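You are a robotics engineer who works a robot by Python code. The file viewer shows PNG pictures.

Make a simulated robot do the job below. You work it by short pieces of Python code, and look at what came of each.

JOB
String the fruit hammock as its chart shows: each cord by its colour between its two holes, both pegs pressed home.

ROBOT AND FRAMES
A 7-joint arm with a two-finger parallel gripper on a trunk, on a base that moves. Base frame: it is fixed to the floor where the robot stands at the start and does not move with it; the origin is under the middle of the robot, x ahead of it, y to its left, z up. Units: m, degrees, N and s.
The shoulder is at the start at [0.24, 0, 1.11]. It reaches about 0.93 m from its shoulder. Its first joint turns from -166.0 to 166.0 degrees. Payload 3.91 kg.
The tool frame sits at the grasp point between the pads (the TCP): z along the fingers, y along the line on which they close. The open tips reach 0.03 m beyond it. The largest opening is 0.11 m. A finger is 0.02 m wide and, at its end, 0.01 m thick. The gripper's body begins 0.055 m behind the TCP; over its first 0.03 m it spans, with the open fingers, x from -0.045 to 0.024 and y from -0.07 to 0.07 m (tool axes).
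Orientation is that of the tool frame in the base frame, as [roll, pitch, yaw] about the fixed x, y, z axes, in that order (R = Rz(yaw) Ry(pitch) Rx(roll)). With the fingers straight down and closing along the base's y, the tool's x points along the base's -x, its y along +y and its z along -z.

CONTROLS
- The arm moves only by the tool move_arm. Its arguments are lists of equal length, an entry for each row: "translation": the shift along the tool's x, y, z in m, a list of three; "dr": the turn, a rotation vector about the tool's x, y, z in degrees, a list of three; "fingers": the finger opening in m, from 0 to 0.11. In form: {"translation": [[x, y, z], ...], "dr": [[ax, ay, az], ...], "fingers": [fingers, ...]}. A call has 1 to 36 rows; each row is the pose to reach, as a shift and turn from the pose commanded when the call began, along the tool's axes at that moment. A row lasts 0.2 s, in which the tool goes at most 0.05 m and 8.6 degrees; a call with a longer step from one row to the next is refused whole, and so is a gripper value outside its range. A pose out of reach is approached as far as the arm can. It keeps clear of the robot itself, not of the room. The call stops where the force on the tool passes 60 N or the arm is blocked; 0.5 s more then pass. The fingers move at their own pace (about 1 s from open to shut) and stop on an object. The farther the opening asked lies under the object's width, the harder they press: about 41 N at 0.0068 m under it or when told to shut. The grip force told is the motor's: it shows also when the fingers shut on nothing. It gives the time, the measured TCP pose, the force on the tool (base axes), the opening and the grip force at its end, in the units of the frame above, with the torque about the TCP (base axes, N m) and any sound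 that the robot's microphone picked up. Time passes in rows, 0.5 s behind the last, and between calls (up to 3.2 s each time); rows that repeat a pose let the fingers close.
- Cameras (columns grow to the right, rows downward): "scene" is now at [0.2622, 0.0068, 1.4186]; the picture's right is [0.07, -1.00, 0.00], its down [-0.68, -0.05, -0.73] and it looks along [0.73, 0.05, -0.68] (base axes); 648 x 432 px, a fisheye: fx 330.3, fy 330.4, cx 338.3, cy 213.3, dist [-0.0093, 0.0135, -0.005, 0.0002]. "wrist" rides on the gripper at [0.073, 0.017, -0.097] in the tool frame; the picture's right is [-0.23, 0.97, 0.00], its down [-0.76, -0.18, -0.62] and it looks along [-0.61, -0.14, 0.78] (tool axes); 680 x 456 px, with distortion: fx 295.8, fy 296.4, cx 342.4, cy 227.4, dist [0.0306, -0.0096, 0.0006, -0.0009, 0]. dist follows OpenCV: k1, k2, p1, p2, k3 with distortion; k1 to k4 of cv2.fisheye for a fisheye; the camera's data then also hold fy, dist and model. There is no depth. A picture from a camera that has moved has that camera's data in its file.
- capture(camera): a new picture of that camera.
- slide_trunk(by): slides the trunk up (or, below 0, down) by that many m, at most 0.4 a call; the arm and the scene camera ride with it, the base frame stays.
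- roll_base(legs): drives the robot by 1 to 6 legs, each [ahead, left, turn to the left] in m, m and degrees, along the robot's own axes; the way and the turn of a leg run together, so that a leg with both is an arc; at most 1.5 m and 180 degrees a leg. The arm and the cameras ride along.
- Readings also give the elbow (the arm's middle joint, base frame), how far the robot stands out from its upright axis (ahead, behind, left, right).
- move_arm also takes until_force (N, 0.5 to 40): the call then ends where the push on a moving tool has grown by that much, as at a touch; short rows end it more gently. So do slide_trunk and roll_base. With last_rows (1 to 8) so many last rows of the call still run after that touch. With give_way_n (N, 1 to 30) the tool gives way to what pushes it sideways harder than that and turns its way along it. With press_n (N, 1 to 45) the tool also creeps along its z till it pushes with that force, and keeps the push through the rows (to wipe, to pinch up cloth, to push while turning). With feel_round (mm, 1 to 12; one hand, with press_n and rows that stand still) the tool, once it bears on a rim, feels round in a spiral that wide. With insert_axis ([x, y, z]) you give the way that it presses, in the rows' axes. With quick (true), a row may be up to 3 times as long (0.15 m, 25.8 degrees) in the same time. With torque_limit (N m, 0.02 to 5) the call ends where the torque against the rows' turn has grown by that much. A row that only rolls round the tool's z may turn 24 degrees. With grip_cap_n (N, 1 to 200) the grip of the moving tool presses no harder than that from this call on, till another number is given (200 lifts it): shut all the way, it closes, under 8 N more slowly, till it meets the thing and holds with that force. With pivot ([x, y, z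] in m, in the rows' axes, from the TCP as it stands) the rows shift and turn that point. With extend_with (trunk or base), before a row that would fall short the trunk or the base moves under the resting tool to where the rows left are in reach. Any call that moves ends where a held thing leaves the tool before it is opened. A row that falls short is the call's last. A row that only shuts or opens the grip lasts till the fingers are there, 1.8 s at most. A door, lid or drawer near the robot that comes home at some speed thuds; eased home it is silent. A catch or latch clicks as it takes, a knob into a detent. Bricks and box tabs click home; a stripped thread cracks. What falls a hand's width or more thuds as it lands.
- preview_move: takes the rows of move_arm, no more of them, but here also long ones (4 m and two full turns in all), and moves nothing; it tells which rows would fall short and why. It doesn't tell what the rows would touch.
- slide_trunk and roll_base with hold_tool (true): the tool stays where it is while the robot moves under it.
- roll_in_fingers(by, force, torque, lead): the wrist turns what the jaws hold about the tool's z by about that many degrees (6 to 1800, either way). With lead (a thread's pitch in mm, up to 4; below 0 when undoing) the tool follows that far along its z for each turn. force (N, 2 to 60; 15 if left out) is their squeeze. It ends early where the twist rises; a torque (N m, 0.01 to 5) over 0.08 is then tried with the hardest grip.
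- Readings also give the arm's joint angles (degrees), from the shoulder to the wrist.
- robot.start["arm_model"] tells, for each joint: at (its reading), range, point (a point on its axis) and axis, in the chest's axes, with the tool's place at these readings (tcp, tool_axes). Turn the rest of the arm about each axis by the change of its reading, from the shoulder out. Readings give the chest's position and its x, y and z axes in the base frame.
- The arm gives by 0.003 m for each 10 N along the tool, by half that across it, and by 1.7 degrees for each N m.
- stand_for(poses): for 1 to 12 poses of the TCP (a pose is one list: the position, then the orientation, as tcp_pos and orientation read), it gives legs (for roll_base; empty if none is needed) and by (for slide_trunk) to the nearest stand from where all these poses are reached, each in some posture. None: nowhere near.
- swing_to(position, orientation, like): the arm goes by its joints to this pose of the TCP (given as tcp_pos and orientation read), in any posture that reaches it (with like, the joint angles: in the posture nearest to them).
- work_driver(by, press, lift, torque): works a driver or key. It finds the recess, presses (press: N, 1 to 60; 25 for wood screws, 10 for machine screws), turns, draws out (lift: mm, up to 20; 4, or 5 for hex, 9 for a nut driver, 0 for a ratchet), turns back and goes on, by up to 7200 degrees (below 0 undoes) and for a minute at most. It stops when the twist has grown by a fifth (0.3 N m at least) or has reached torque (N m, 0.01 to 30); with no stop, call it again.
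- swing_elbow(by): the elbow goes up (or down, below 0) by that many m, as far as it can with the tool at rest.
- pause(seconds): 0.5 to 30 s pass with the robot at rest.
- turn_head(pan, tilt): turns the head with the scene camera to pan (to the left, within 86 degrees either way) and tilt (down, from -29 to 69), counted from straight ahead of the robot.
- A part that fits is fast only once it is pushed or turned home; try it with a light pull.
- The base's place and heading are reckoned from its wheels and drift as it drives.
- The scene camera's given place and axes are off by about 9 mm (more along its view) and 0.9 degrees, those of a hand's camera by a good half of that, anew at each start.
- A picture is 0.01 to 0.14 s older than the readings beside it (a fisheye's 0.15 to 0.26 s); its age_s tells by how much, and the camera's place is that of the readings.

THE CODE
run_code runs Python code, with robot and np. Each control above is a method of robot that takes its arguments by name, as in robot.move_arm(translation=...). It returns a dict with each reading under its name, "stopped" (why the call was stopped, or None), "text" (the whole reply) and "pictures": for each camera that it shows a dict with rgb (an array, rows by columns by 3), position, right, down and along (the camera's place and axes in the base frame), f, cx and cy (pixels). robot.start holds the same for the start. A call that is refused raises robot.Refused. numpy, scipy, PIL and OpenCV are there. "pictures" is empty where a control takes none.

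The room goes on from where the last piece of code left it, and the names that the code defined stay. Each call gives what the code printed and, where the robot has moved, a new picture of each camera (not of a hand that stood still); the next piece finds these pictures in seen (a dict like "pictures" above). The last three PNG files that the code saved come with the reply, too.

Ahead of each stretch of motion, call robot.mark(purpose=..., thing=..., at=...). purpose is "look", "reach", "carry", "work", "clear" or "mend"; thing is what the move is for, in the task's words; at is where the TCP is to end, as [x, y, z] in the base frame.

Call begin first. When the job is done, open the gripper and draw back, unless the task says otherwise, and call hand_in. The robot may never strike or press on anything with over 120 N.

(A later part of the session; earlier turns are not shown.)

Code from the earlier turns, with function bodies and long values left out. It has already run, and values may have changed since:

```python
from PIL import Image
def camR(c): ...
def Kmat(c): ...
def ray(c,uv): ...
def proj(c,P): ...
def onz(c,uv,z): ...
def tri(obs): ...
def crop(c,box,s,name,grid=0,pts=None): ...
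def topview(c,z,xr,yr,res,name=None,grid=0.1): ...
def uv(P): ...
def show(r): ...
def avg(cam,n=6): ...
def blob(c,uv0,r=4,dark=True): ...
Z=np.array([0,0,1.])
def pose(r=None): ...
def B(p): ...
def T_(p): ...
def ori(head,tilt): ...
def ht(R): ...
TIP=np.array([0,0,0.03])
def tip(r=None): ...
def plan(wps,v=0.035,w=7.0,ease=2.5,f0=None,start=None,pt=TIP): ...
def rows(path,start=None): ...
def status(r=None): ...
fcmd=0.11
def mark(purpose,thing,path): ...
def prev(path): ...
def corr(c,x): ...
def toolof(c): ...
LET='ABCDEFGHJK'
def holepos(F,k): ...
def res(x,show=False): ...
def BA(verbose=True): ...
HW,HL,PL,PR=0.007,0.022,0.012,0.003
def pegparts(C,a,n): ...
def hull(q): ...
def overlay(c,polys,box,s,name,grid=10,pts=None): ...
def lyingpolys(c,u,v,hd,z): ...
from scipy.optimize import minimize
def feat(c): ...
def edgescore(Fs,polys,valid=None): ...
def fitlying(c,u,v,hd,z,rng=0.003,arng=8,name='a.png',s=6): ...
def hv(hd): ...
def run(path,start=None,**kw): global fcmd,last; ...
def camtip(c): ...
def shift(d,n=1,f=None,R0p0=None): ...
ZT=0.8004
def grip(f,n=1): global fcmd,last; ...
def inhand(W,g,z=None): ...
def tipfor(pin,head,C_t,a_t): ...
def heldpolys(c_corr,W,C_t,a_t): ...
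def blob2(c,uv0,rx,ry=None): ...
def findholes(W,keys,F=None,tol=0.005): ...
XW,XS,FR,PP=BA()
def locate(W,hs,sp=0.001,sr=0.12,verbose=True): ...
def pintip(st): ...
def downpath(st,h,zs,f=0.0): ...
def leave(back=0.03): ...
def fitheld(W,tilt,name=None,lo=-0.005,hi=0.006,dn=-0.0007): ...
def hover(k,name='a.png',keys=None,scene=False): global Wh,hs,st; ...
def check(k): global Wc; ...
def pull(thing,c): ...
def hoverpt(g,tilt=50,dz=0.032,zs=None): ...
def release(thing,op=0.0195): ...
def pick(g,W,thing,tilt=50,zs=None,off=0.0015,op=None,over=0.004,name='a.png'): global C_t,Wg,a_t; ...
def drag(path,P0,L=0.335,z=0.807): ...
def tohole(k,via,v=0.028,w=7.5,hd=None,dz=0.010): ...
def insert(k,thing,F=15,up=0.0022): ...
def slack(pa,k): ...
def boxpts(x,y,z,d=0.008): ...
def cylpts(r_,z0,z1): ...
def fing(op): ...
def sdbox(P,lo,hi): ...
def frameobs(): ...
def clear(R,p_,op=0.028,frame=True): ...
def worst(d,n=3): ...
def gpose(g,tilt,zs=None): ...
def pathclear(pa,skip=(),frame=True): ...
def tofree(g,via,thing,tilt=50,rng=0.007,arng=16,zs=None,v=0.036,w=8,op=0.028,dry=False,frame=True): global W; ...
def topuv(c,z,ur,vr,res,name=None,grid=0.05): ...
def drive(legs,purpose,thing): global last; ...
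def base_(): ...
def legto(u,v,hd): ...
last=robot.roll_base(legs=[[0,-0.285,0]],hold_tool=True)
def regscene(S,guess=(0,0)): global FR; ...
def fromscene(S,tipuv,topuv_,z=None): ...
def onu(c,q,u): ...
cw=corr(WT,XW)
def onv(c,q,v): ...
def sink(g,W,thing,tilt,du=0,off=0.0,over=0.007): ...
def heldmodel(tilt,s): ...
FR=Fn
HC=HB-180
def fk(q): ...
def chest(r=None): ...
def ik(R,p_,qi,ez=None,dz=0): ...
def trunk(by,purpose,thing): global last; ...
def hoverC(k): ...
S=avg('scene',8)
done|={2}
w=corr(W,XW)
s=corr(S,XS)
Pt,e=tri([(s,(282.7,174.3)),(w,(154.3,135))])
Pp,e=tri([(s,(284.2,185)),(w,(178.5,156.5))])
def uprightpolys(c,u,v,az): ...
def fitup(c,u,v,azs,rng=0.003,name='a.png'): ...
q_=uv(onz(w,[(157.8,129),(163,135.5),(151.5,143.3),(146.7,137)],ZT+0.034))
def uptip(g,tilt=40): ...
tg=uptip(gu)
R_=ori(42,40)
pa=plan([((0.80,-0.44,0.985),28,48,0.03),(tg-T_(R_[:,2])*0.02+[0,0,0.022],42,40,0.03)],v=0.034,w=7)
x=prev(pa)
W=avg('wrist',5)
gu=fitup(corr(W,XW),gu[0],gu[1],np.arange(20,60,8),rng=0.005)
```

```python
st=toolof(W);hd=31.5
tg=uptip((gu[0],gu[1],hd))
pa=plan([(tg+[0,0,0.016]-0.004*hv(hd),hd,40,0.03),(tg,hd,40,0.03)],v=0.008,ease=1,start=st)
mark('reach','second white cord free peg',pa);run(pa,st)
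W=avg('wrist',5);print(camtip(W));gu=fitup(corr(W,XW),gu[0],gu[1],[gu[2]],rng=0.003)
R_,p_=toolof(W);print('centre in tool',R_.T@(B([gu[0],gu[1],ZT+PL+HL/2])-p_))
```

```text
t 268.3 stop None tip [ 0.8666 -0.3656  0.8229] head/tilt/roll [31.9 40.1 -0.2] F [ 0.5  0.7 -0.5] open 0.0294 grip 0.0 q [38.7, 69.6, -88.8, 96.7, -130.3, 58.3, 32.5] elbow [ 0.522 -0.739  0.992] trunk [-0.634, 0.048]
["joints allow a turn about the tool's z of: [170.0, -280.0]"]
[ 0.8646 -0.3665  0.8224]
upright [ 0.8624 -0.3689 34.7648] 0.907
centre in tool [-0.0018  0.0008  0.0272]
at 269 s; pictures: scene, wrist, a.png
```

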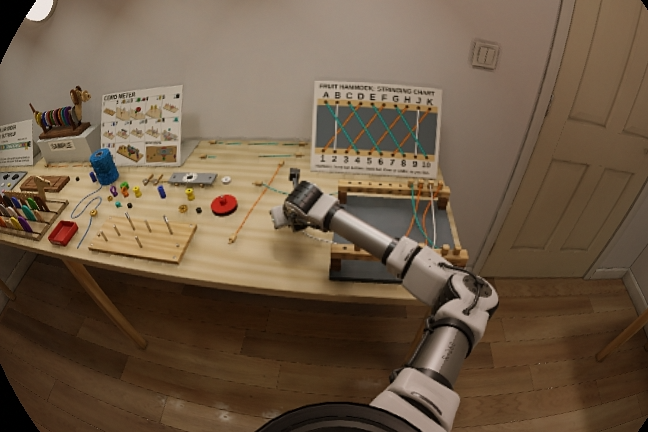

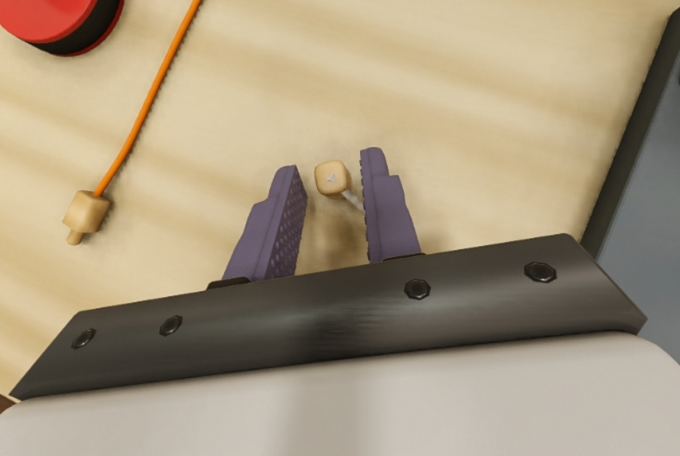

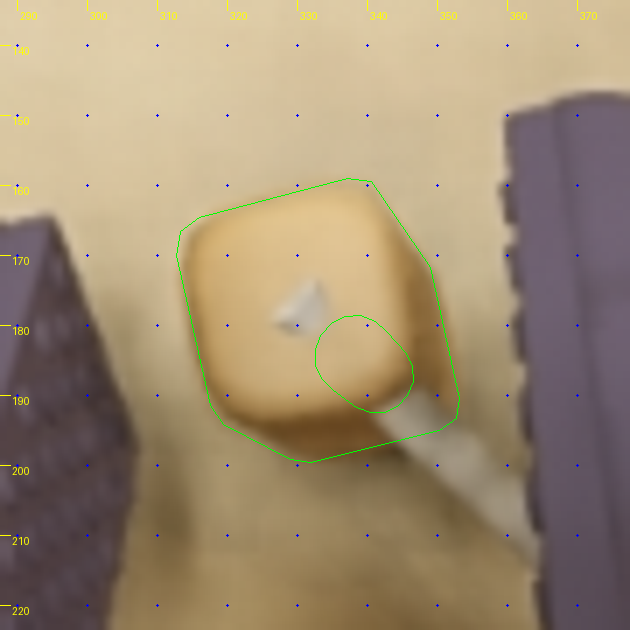

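```python
robot.mark(purpose='reach',thing='second white cord free peg',at=last['tcp_pos']);grip(0.0)
Wg=avg('wrist',5);R_,p_=toolof(Wg)
C_t=np.array([-0.0018,0,0.0272]);a_t=R_.T@(-Z);a_t[1]=0;a_t/=np.linalg.norm(a_t);print(a_t)
overlay(Wg,[hull(proj(cw,x)) for x in pegparts(C_t,a_t,np.array([0,1.,0]))],[290,135,380,225],7,'a.png')
```

```text
t 269.3 stop None tip [ 0.8667 -0.3653  0.8227] head/tilt/roll [31.9 40.1 -0.2] F [ 0.6 -0.5  0. ] open 0.0138 grip 40.8 q [38.7, 69.5, -88.8, 96.6, -130.3, 58.2, 32.5] elbow [ 0.522 -0.739  0.992] trunk [-0.634, 0.048]
['mean force: [-0.25, -0.24, 0.04]', "joints allow a turn about the tool's z of: [170.0, -280.0]"]
[-0.6441  0.      0.7649]
at 269 s; pictures: scene, wrist, a.png
```

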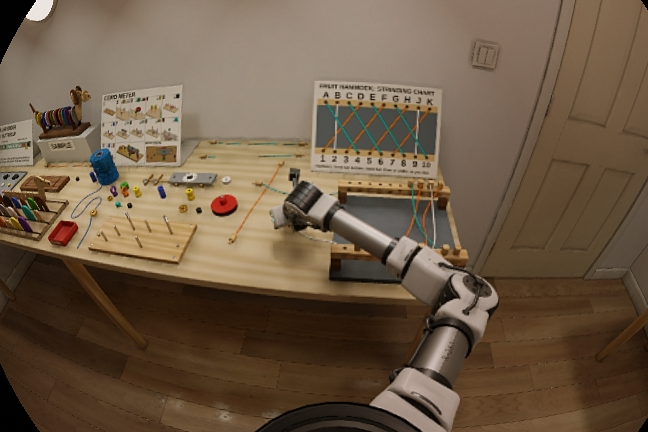

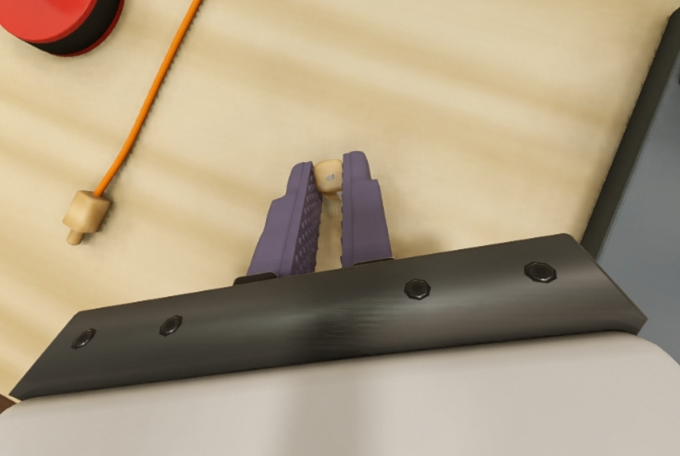

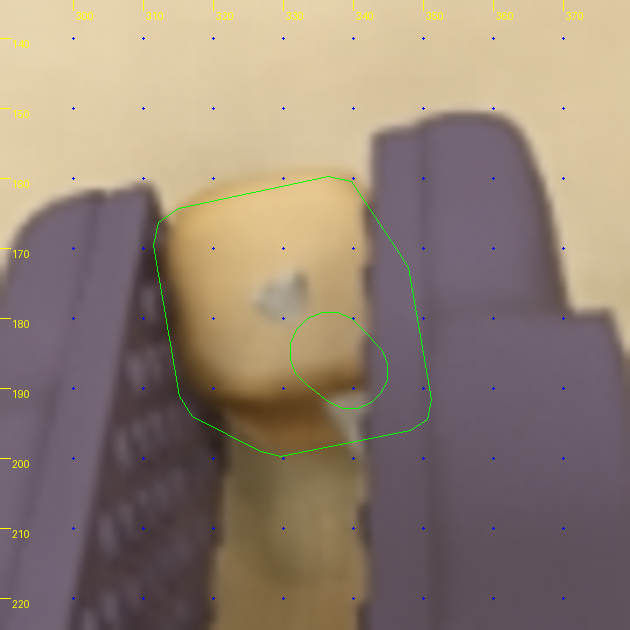

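```python
t0=tip()
pa=tohole('B',[(t0+[-0.002,-0.005,0.06],31,None),((0.885,-0.47,0.975),15,None),((0.955,-0.54,0.965),HC,None)],v=0.03,dz=0.014,hd=HC)
slack(pa,2);pathclear(pa);x=prev(pa);assert x['text']=='every row is in reach'
mark('carry','second white cord peg to hole B',pa);run(pa)
def hoverC(k):
    hover(k,name='a.png')
    keys=[x for x in (LET if isinstance(k,str) else range(1,11)) if x not in done]
    overlay(Wh,[hull(proj(cw,x)) for x in pegparts(C_t,a_t,np.array([0,1.,0]))],[220,120,500,280],3.5,'a.png',pts=proj(cw,(np.array([B(holepos(FR,x)) for x in keys])-st[1])@st[0]))
hoverC('B')
```

```text
max span 0.249
clear [('farbar', 0.047), ('post2', 0.048), ('nearbar', 0.054), ('post0', 0.054)]
15 every row is in reach
t 272.8 stop None tip [ 0.9661 -0.5499  0.9201] head/tilt/roll [ 2.  40.2  0.2] F [0.3 0.1 0.1] open 0.0138 grip 40.7 q [42.0, 78.5, -79.7, 83.7, -129.2, 68.0, 42.8] elbow [ 0.526 -0.768  1.055] trunk [-0.634, 0.048]
["joints allow a turn about the tool's z of: [160.0, -230.0]"]
locate ['C', 'D', 'E', 'F'] shift mm [-0.9  2.3 -0.8] rot [ 0.05  0.02 -0.05] rms px 0.08
pin-hole mm [-5.2 -0.2 12.9] axis [ 0.001 -0.    -1.   ]
at 273 s; pictures: scene, wrist, a.png
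```

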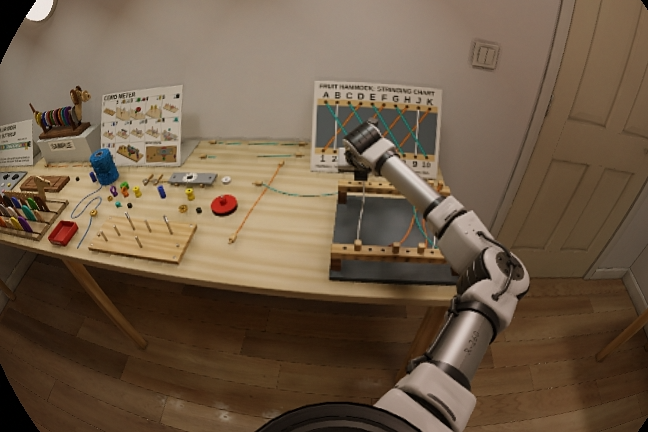

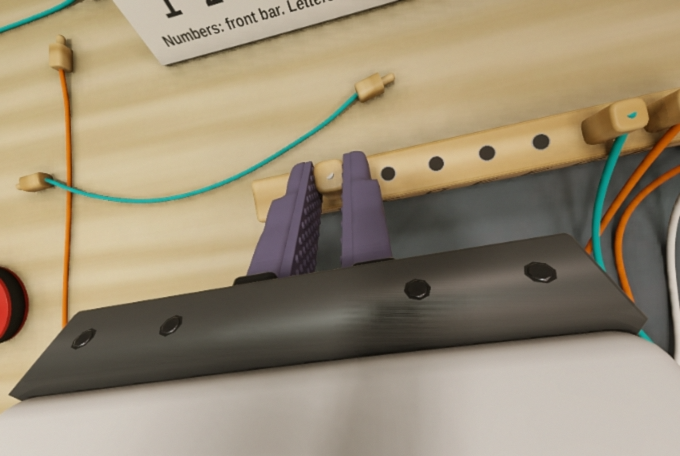

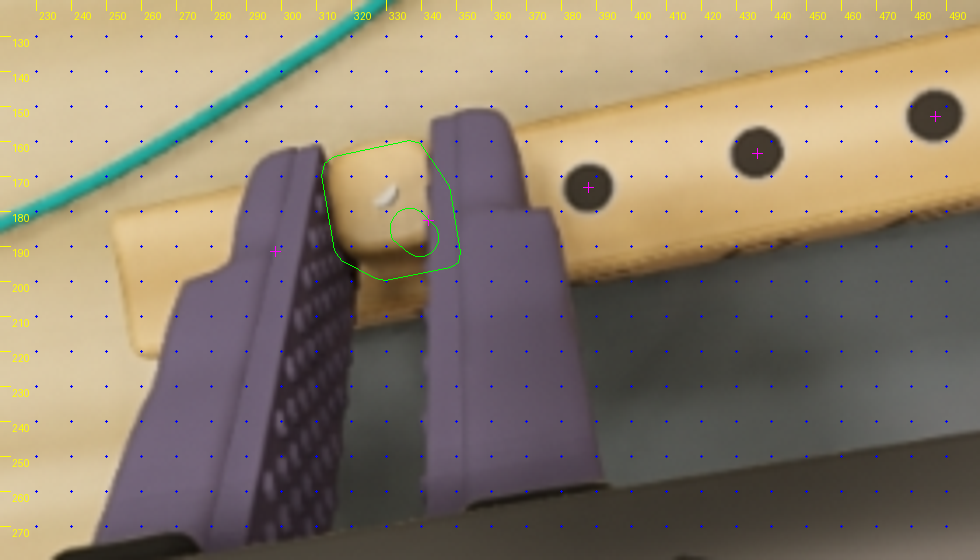

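```python
Wb=Wh;stb=st
print(insert('B','second white cord peg into hole B',up=0.003))
```

```text
t 276.4 stop None tip [ 0.9732 -0.5488  0.8971] head/tilt/roll [ 2.2 39.9  0.2] F [-2.4 -0.3 -1.2] open 0.0138 grip 41.7 q [41.2, 76.9, -80.9, 81.6, -130.5, 66.0, 42.5] elbow [ 0.524 -0.76   1.044] trunk [-0.634, 0.048]
["joints allow a turn about the tool's z of: [160.0, -230.0]", 'a touch in row 12; it went on from row 15', 'heard: snap']
locate ['C', 'D', 'E', 'F'] shift mm [-0.2  2.  -0.9] rot [ 0.04  0.01 -0.01] rms px 0.05
pin-hole mm [  0.7  -0.  -11. ]
True
at 276 s; pictures: scene, wrist, a.png
```

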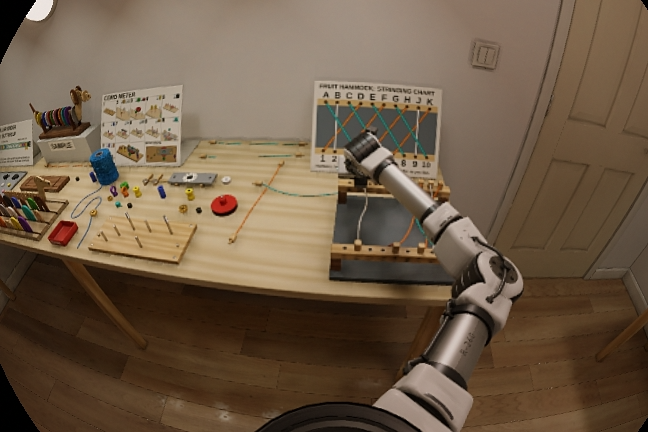

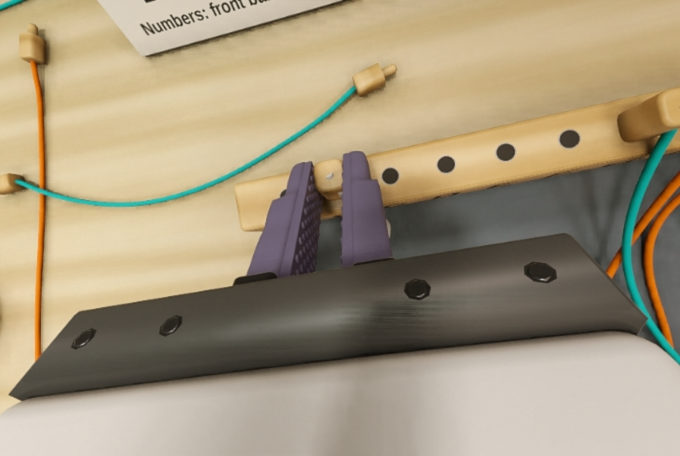

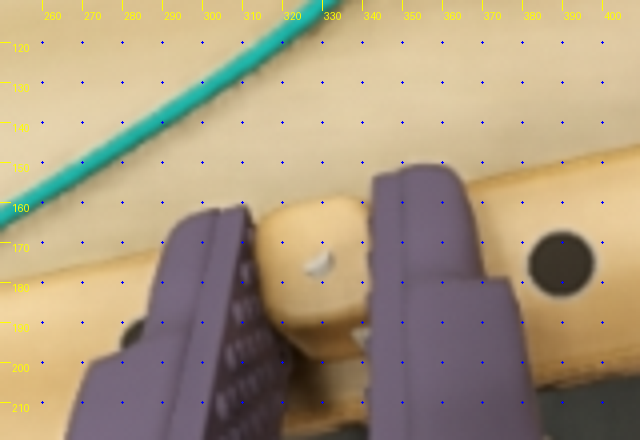

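```python
done|={'B'}
release('second white cord peg in hole B',0.02)
t0=tip();h0,t1,_=ht(pose()[0]);b,hd=base_()
tgt=np.array([0.19,0.61]);sh=np.r_[tgt-b[:2],0]
end=np.array([1.04,0.635,0.985])-sh;print(end)
pa=plan([(t0+[-0.012,0,0.03],h0,t1,fcmd),((0.90,-0.55,0.985),40,20,0.05),(end,90,-15,0.064)],v=0.038,w=8)
pathclear(pa[3:]);x=prev(pa);assert x['text']=='every row is in reach'
mark('clear','second white cord',pa);run(pa)
St=avg('scene',4)
drive([legto(0.19,0.61,18.3)],'reach','third orange cord')
W=avg('wrist',6);S=avg('scene',6);W16,S16=W,S
crop(W,(280,0,600,200),3.5,'a.png',grid=20);crop(S,(200,150,400,270),5,'b.png',grid=20)
```

```text
t 277.4 stop None tip [ 0.9723 -0.5493  0.8977] head/tilt/roll [ 2.2 39.9  0.2] F [ 0.4 -0.2  0.2] open 0.0195 grip 0.0 q [41.2, 76.9, -80.9, 81.7, -130.4, 66.0, 42.5] elbow [ 0.524 -0.76   1.044] trunk [-0.634, 0.048]
['mean force: [-0.79, -0.47, -0.73]', "joints allow a turn about the tool's z of: [160.0, -230.0]"]
[ 0.8421 -0.5476  0.985 ]
clear [('pegB', 0.084), ('farbar', 0.099), ('post2', 0.105), ('peg2', 0.113)]
17 every row is in reach
t 281.2 stop None tip [ 0.8436 -0.5472  0.985 ] head/tilt/roll [ 90.1 -15.2   0.2] F [-0.1  0.4  0.9] open 0.0635 grip 0.0 q [31.3, 101.1, -91.0, 72.6, -90.5, 102.6, -48.1] elbow [ 0.558 -0.707  1.19 ] trunk [-0.634, 0.048]
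["joints allow a turn about the tool's z of: [220.0, -120.0]"]
t 290.9 stop None tip [1.0459 0.659  0.9852] head/tilt/roll [ 89.6 -15.1   0.2] F [-0.1  0.3  0. ] open 0.0635 grip 0.1 q [31.3, 101.1, -91.0, 72.5, -90.5, 102.5, -48.0] elbow [0.759 0.502 1.189] trunk [-0.636, 0.047]
base [0.1968 0.6425 0.    ] 18.2
at 291 s; pictures: scene, wrist, a.png, b.png
```

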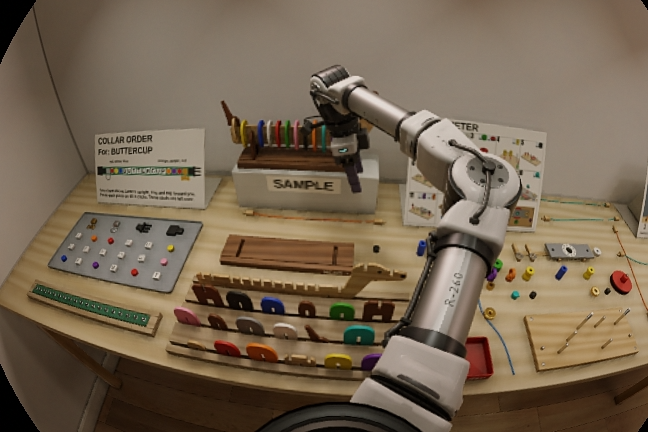

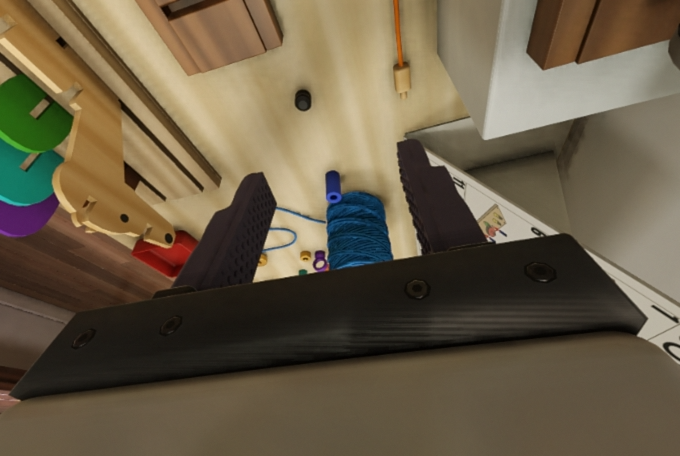

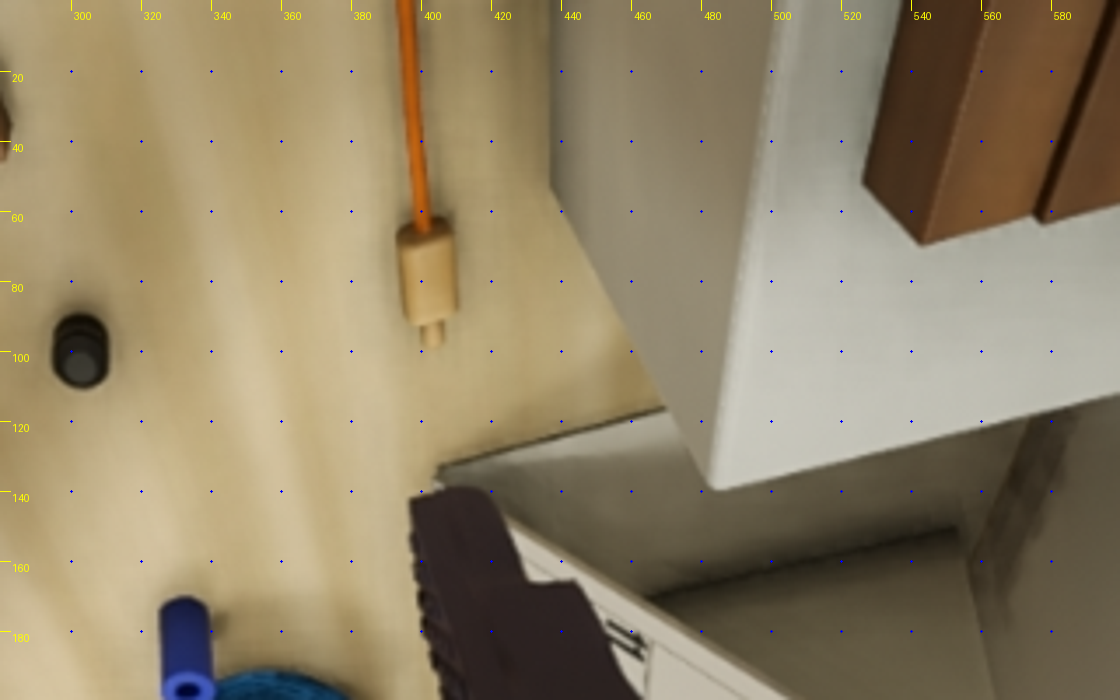

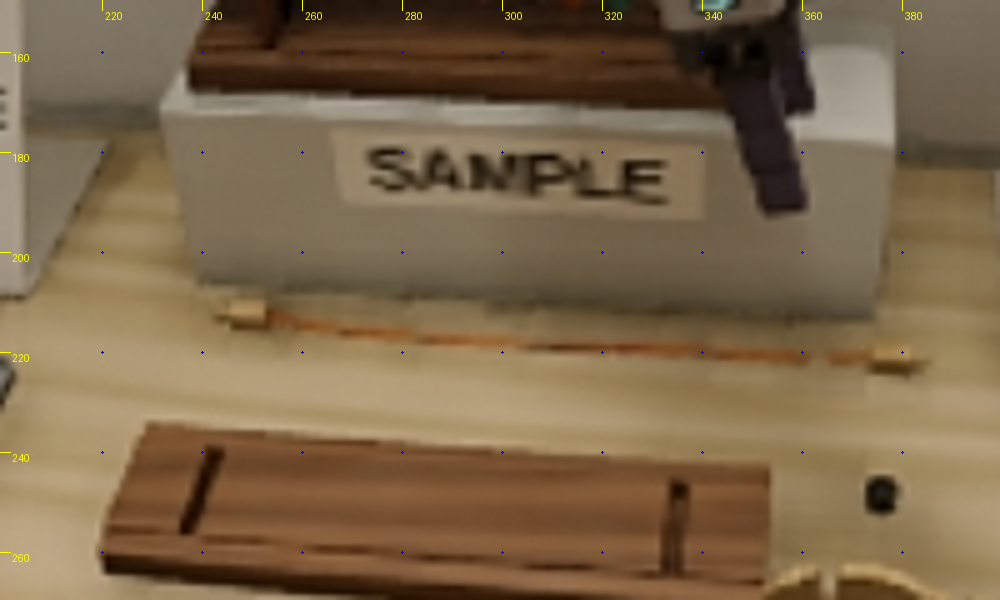

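```python
w=corr(W16,XW);s=corr(S16,XS)
q_=uv(onz(w,[(402,78),(403.3,98.5)],ZT+HW));g=fitlying(w,q_[0,0],q_[0,1],270,ZT+HW,name=None)
bf=uv(onz(w,[(437,54),(437,2)],ZT));print('box foot',bf,uv(onz(s,[(239.3,205.7),(374.5,213.3)],ZT)))
print('box top corner',onu(w,[(482.5,139),(499,2)],bf[0,0]))
print('dog base',uv(onz(w,[(526,52)],0.921)))
print('black',uv(onz(w,[(302.5,96)],ZT)),'wood base',uv(onz(w,[(283,45),(188,73)],ZT+0.01)))
print('left peg',uv(onz(s,[(243,211.7),(253,212.5)],ZT+HW)))
P,e=tri([(s,(405,275)),(w,(169,238))]);print('dog nose on rack',T_(P),e)
```

```text
peg [  1.1066   0.5981 270.0677] score 0.918
box foot [[1.1413 0.6067 0.8004]
 [1.1402 0.6482 0.8004]] [[1.1333 1.0078 0.8004]
 [1.1448 0.6085 0.8004]]
box top corner [[1.1413 0.6072 0.9275]
 [1.1413 0.6838 0.9178]]
dog base [[1.1592 0.6566 0.921 ]]
black [[1.0066 0.6011 0.8004]] wood base [[1.008  0.6538 0.8104]
 [0.9167 0.6532 0.8104]]
left peg [[1.1013 0.9839 0.8074]
 [1.1013 0.9529 0.8074]]
dog nose on rack [0.8479 0.5497 0.9088] [array([-0.1,  0. ]), array([0.2, 0.1])]
at 291 s; pictures: none, as the robot has not moved
```

```python
pa=plan([((1.064,0.615,0.90),91,-24,0.078),((1.069,0.603,0.831),91,-25,0.078)],v=0.026,w=6)
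x=prev(pa);assert x['text']=='every row is in reach'
mark('reach','third orange cord',pa);run(pa)
W=avg('wrist',5);print(camtip(W));g=fitlying(corr(W,XW),*g,ZT+HW,rng=0.003,arng=8,name=None)
w=corr(W,XW);overlay(W,lyingpolys(w,*g,ZT+HW),[330,40,560,240],4.5,'a.png')
```

```text
9 every row is in reach
t 293.4 stop None tip [1.068  0.6025 0.8312] head/tilt/roll [ 91.  -24.9   0.1] F [-0.   0.3  0. ] open 0.0832 grip 0.1 q [29.0, 91.3, -104.6, 66.8, -102.6, 92.7, -50.7] elbow [0.77  0.509 1.121] trunk [-0.636, 0.047]
["joints allow a turn about the tool's z of: [240.0, -120.0]"]
[1.0682 0.602  0.8311]
peg [  1.1059   0.5983 271.7478] score 0.913
at 293 s; pictures: scene, wrist, a.png
```

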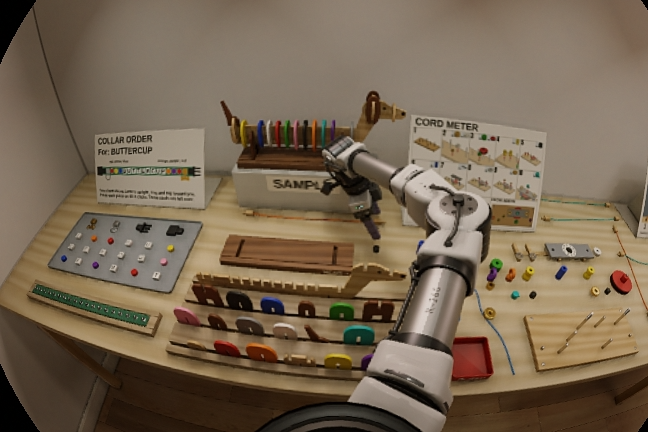

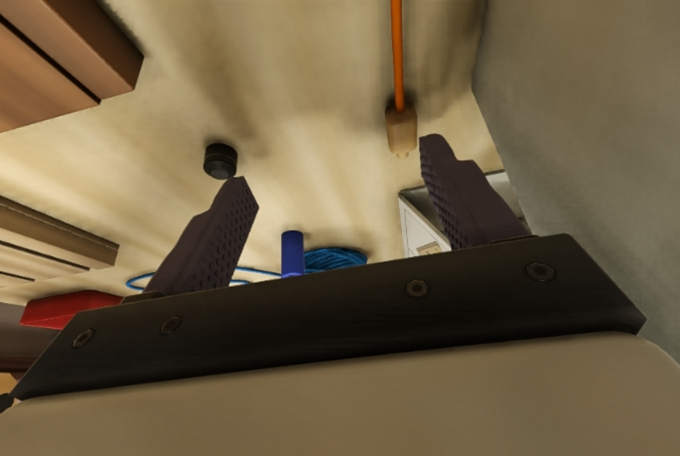

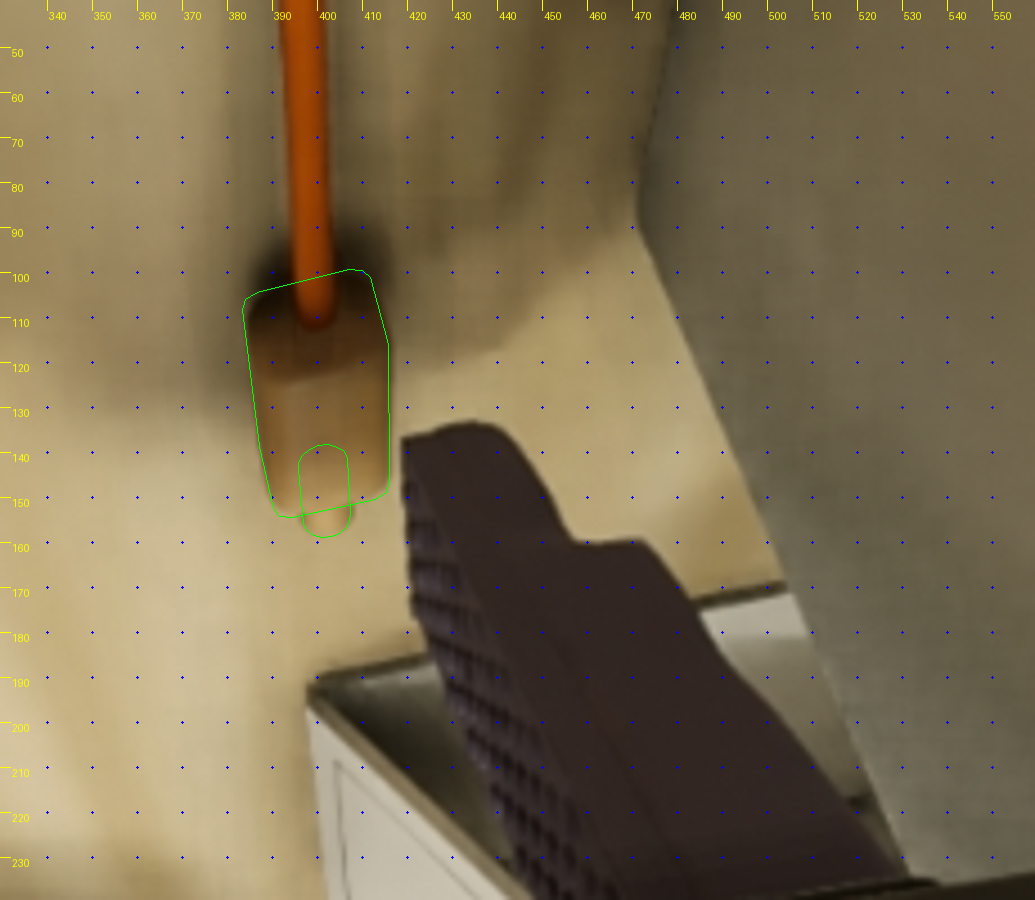

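```python
print('box foot',uv(onz(w,[(471.5,88)],ZT)),'black',uv(onz(w,[(221,153)],ZT)))
def sink(g,W,thing,tilt,du=0,off=0.0,over=0.007,top=0.014):
    st=toolof(W);zt=ZT+0.01*np.sin(np.radians(abs(tilt)));hd=g[2] if tilt>0 else g[2]-180
    tg=np.array([g[0]+du,g[1],zt])+off*hv(g[2])
    pa=plan([(tg+[0,0,top],hd,tilt,fcmd),(tg-[0,0,over],hd,tilt,fcmd)],v=0.004,ease=0,start=st)
    mark('reach',thing,pa);run(pa,st,until_force=2.0)
    print('above table',round(tip()[2]-zt,4));return tip()[2]-zt
e=sink((g[0],g[1],271.2),W,'third orange cord',-25,du=-0.0292,off=-0.001,top=0.02)
W=avg('wrist',3);g2=fitlying(corr(W,XW),*g,ZT+HW,rng=0.003,arng=0,name=None);print(camtip(W))
if e<0.002:
    grip(0.0);Wg=avg('wrist',4)
    C_t,a_t=heldmodel(-24.9,0.001)
    overlay(Wg,[hull(proj(cw,x)) for x in pegparts(C_t,a_t,np.array([0,1.,0]))],[290,135,380,225],7,'a.png')
```

```text
box foot [[1.1416 0.6074 0.8004]] black [[1.0061 0.601  0.8004]]
t 295.9 stop stopped in row 10: the force on the tool changed by as much as was asked; the commanded pose now lies on the row's line, as far along as the tool got tip [1.0771 0.6005 0.8038] head/tilt/roll [ 91.4 -25.    0. ] F [ 0.4 -1.1  1.2] open 0.0777 grip 0.1 q [27.2, 89.0, -106.0, 62.7, -103.7, 90.2, -52.4] elbow [0.774 0.522 1.105] trunk [-0.636, 0.046]
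["joints allow a turn about the tool's z of: [230.0, -120.0]", "stopped in row 10: the force on the tool changed by as much as was asked; the commanded pose now lies on the row's line, as far along as the tool got"]
above table -0.0008
peg [  1.1073   0.5986 271.652 ] score 0.886
[1.0781 0.6    0.8045]
t 297.1 stop None tip [1.0781 0.5992 0.8043] head/tilt/roll [ 91.4 -25.   -0.1] F [0.4 0.3 0. ] open 0.0137 grip 40.7 q [27.2, 89.0, -106.0, 62.7, -103.7, 90.2, -52.5] elbow [0.774 0.522 1.105] trunk [-0.636, 0.046]
['mean force: [-0.11, 0.05, 0.06]', "joints allow a turn about the tool's z of: [230.0, -120.0]"]
at 297 s; pictures: scene, wrist, a.png
```

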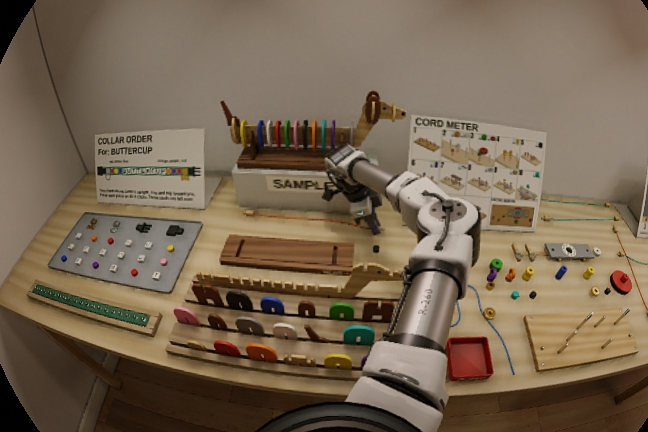

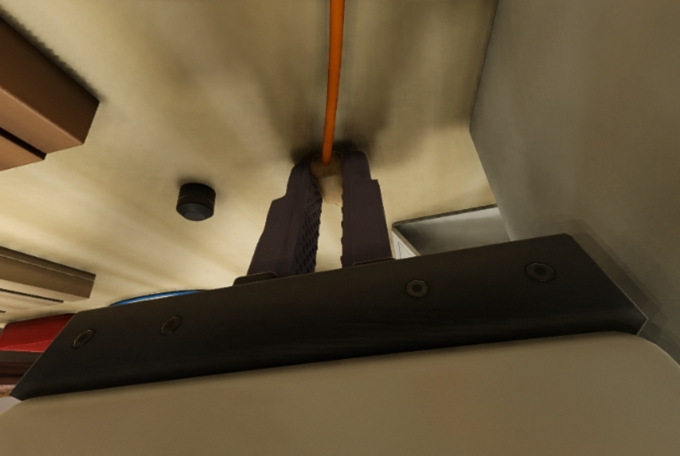

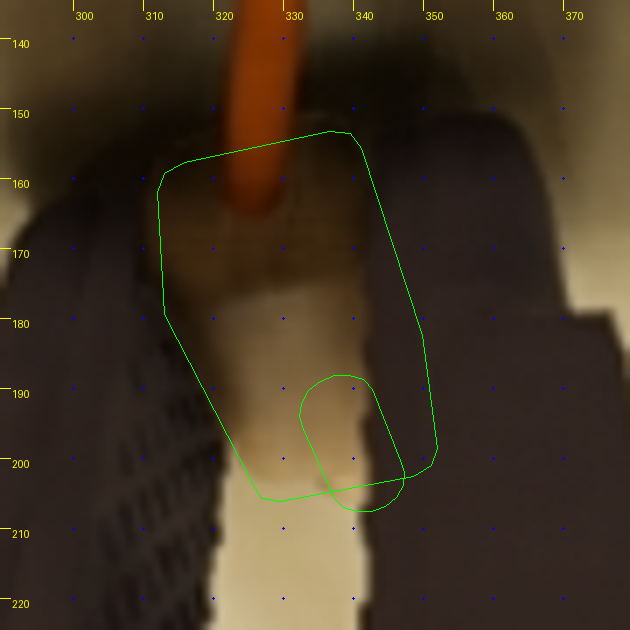

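```python
Wb_=dict(Wg);Wb_['rgb']=(255*(Wg['rgb']/255.)**0.55).astype(np.uint8)
ims=[]
for s_ in (-0.002,-0.001,0.0):
    C_,a_=heldmodel(-25,s_);up=np.array([-np.sin(np.radians(25)),0,-np.cos(np.radians(25))])
    e1=proj(cw,[C_-a_*HL/2+up*HW+[0,y,0] for y in(-.005,.005)]);e2=proj(cw,[C_+a_*HL/2+up*HW+[0,y,0] for y in(-.005,.005)])
    ims.append(overlay(Wb_,[e1,e2],[305,145,350,215],8,None,pts=proj(cw,C_-a_*HL/2)))
im=Image.new('RGB',(1080,560));[im.paste(a,(360*i,0)) for i,a in enumerate(ims)];im.save('a.png')
```

```text
at 297 s; pictures: a.png
```

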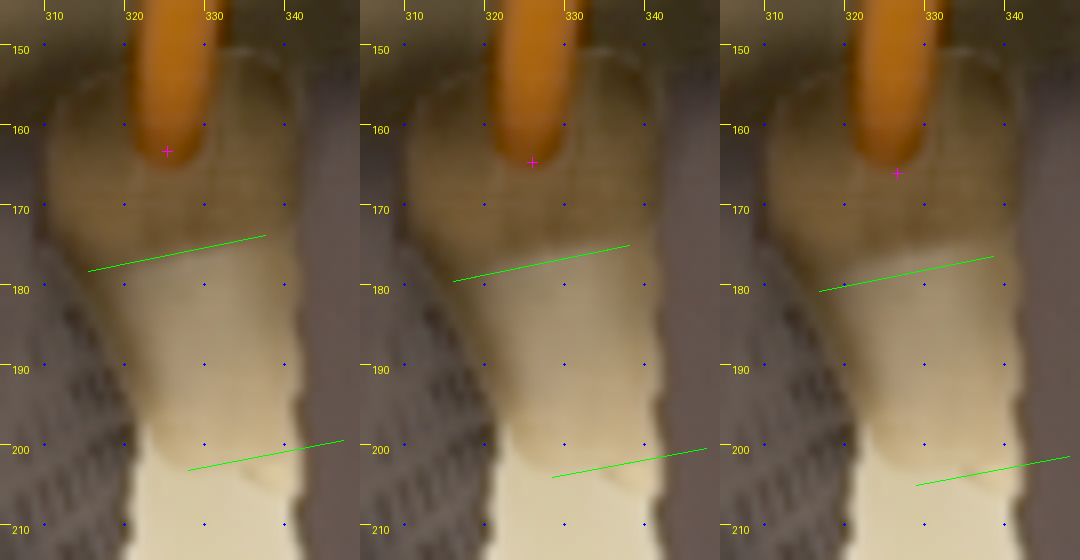

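```python
R0,p0=pose();p1=p0+B([0,0.003,0.0002])
pa=[(R0,p0,0.019),(R0,p1,0.019),(R0,p1,0.019),(R0,p1,0.0)]
mark('mend','third orange cord peg',pa);run(pa)
if last['grasp_force']<30: grip(0.0)
Wg=avg('wrist',5)
def showC(Wg,ss):
    Wb_=dict(Wg);Wb_['rgb']=(255*(Wg['rgb']/255.)**0.55).astype(np.uint8);ims=[]
    for s_ in ss:
        C_,a_=heldmodel(-25,s_);up=np.array([-np.sin(np.radians(25)),0,-np.cos(np.radians(25))])
        e1=proj(cw,[C_-a_*HL/2+up*HW+[0,y,0] for y in(-.005,.005)]);e2=proj(cw,[C_+a_*HL/2+up*HW+[0,y,0] for y in(-.005,.005)])
        ims.append(overlay(Wb_,[e1,e2],[305,145,350,215],7,None,pts=proj(cw,C_-a_*HL/2)))
    im=Image.new('RGB',(945,490));[im.paste(a,(315*i,0)) for i,a in enumerate(ims)];im.save('a.png')
showC(Wg,(0,0.0012,0.0024))
```

```text
t 299.0 stop None tip [1.0771 0.6038 0.8042] head/tilt/roll [ 91.4 -25.   -0.1] F [ 0.1 -0.1 -0.4] open 0.0137 grip 41.2 q [26.9, 88.9, -106.0, 62.7, -103.6, 90.4, -52.2] elbow [0.772 0.522 1.105] trunk [-0.636, 0.046]
['mean force: [0.37, 0.12, 0.26]', "joints allow a turn about the tool's z of: [230.0, -120.0]"]
at 299 s; pictures: scene, wrist, a.png
```

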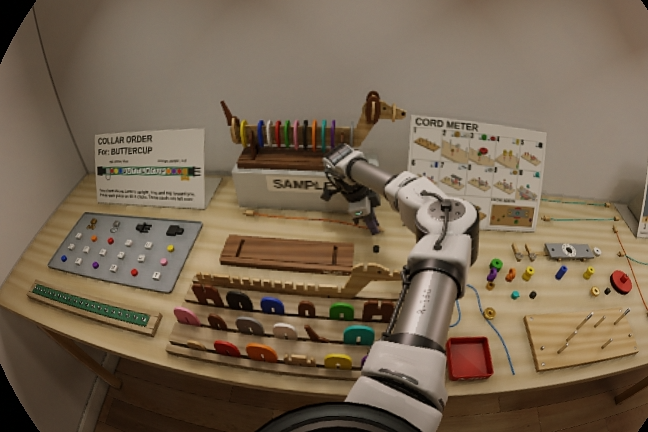

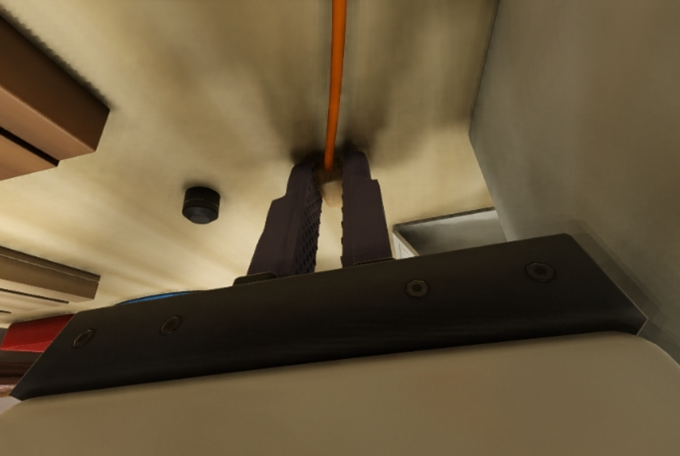

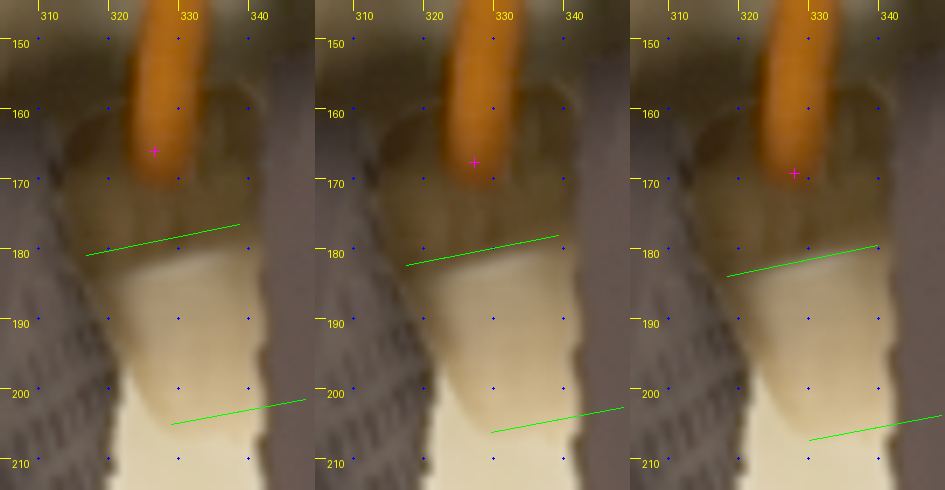

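```python
C_t,a_t=heldmodel(-25,0.0021);tl=65
pa=plan([((1.064,0.615,0.865),91,-25,0),((1.05,0.69,0.98),80,-10,0),((1.055,0.80,1.085),50,20,0),((1.072,0.915,1.14),20,45,0),((1.085,0.95,1.20),8,58,0),((1.07,0.94,1.29),3,63,0),((1.055,0.85,1.335),2,tl,0)],v=0.026,w=7,ease=3.5)
print(drag(pa,(1.101,0.945))[::3].round(3).tolist());x=prev(pa);assert x['text']=='every row is in reach'
mark('carry','third orange cord',pa);run(pa)
```

```text
[[1.101, 0.938], [1.101, 0.938], [1.101, 0.938], [1.101, 0.938], [1.101, 0.938], [1.101, 0.938], [1.101, 0.938], [1.079, 0.935], [1.081, 0.948], [1.065, 0.926], [1.057, 0.864]]
34 every row is in reach
t 306.1 stop None tip [1.056  0.8486 1.3345] head/tilt/roll [ 1.9 64.8 -0.1] F [-0.2 -1.4 -1. ] open 0.0137 grip 41.1 q [26.0, 110.7, -61.6, 92.0, -127.4, 89.6, 61.3] elbow [0.745 0.54  1.264] trunk [-0.636, 0.046]
["joints allow a turn about the tool's z of: [130.0, -240.0]"]
at 306 s; pictures: scene, wrist
```

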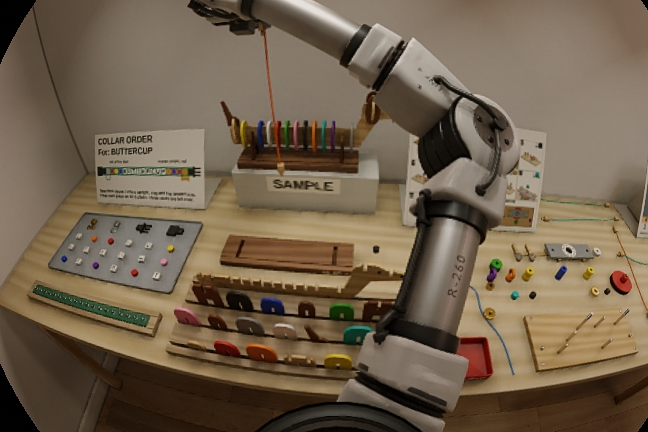

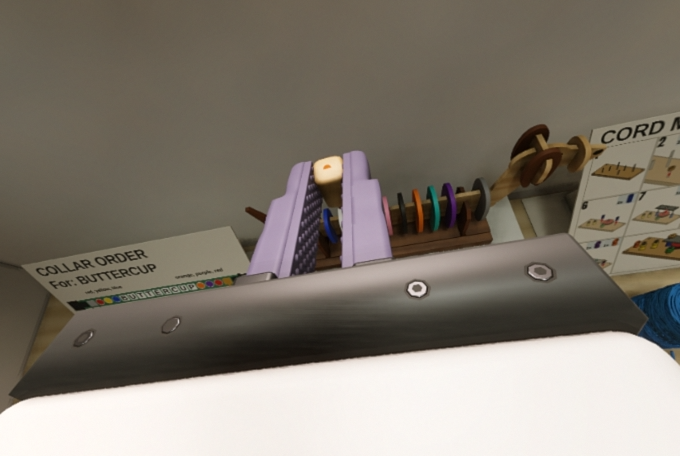

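```python
drive([legto(-0.025,-0.53,18.5)],'carry','third orange cord')
S=avg('scene',6);Fn=regscene(S,(0,0))
crop(S,(280,160,480,300),4.5,'a.png',pts=proj(corr(S,XS),[B(holepos(Fn,k)) for k in list(range(1,11))+list(LET)]))
```

```text
t 316.1 stop None tip [ 0.8404 -0.3166  1.3339] head/tilt/roll [ 3.6 64.8 -0. ] F [-0.   0.6 -0.4] open 0.0137 grip 41.0 q [26.0, 110.7, -61.6, 91.9, -127.5, 89.6, 61.3] elbow [ 0.544 -0.639  1.266] trunk [-0.637, 0.045]
base [-0.0155 -0.551   0.    ] 20.1
[1, 3, 4, 6, 'A', 'C', 'D', 'E', 'F'] rms 0.5 change [0.003  0.0043] 0.38532843167671654
at 317 s; pictures: scene, wrist, a.png
```

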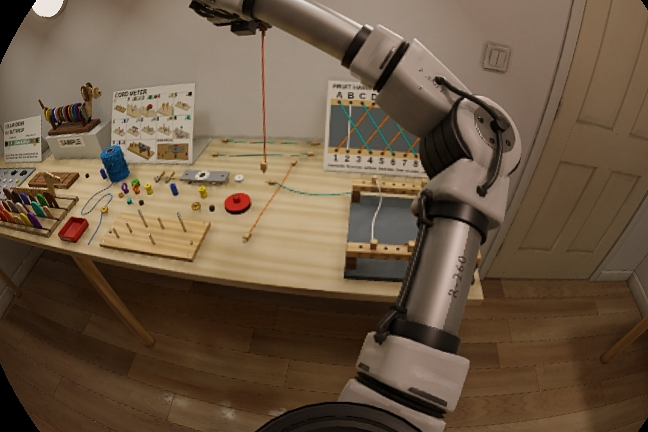

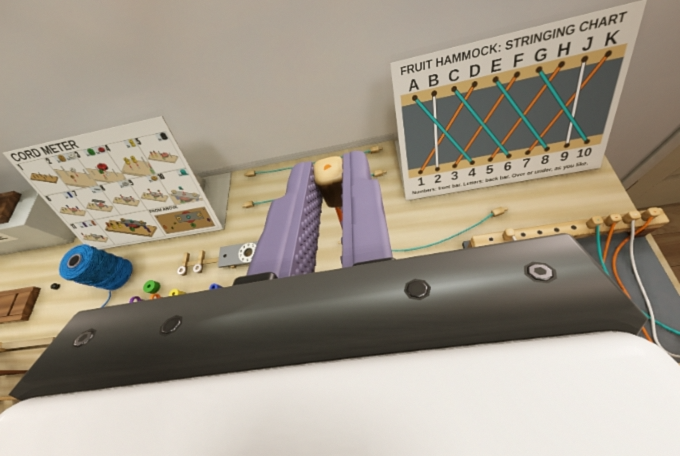

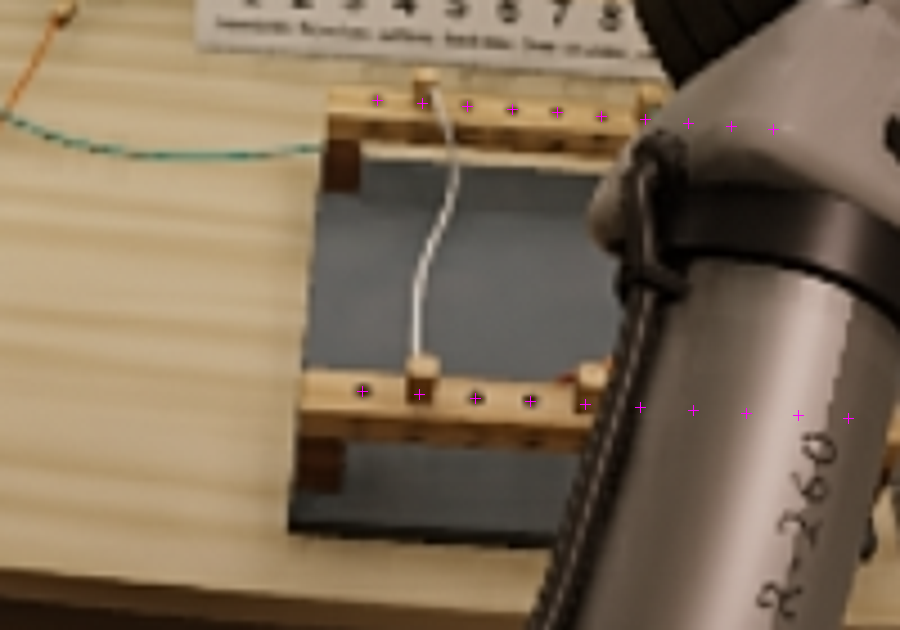

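```python
FR=Fn;HB=180+np.degrees(FR[3]);HC=HB-180;print(FR)
trunk(-0.135,'carry','third orange cord')
pa=tohole(1,[((0.845,-0.32,1.145),3,None),((0.85,-0.44,1.115),3,None),((0.85,-0.595,1.04),3,None),((0.785,-0.555,0.985),HC,None)],v=0.024,dz=0.018,hd=HC)
print(drag(pa,(0.845,-0.318))[-1]);pathclear(pa);x=prev(pa);assert x['text']=='every row is in reach'
mark('carry','third orange cord peg to hole 1',pa);run(pa);hoverC(1)
```

```text
[ 0.7299 -0.5248  0.8845  0.0465  0.028   0.2398]
t 319.6 stop None tip [ 0.8405 -0.3155  1.1991] head/tilt/roll [ 3.6 64.8 -0. ] F [-0.9  0.1 -0.4] open 0.0137 grip 40.5 q [26.1, 110.8, -61.7, 92.0, -127.4, 89.5, 61.4] elbow [ 0.542 -0.64   1.13 ] trunk [-0.502, 0.18]
[ 0.8463 -0.3614]
clear [('peg2', 0.024), ('nearbar', 0.044), ('post0', 0.044), ('peg5', 0.08)]
26 every row is in reach
t 325.9 stop None tip [ 0.7341 -0.525   0.927 ] head/tilt/roll [ 2.7 65.1  0. ] F [-0.2 -0.5  0.7] open 0.0137 grip 41.3 q [71.0, 75.3, -76.6, 142.4, -148.3, 81.9, 63.7] elbow [ 0.393 -0.85   0.904] trunk [-0.502, 0.18]
["joints allow a turn about the tool's z of: [140.0, -100.0]"]
locate [3, 4] shift mm [-0.3  3.2 -1.5] rot [0.05 0.02 0.  ] rms px 0.11
pin-hole mm [-0.5  1.4 16.9] axis [ 0. -0. -1.]
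at 326 s; pictures: scene, wrist, a.png
```

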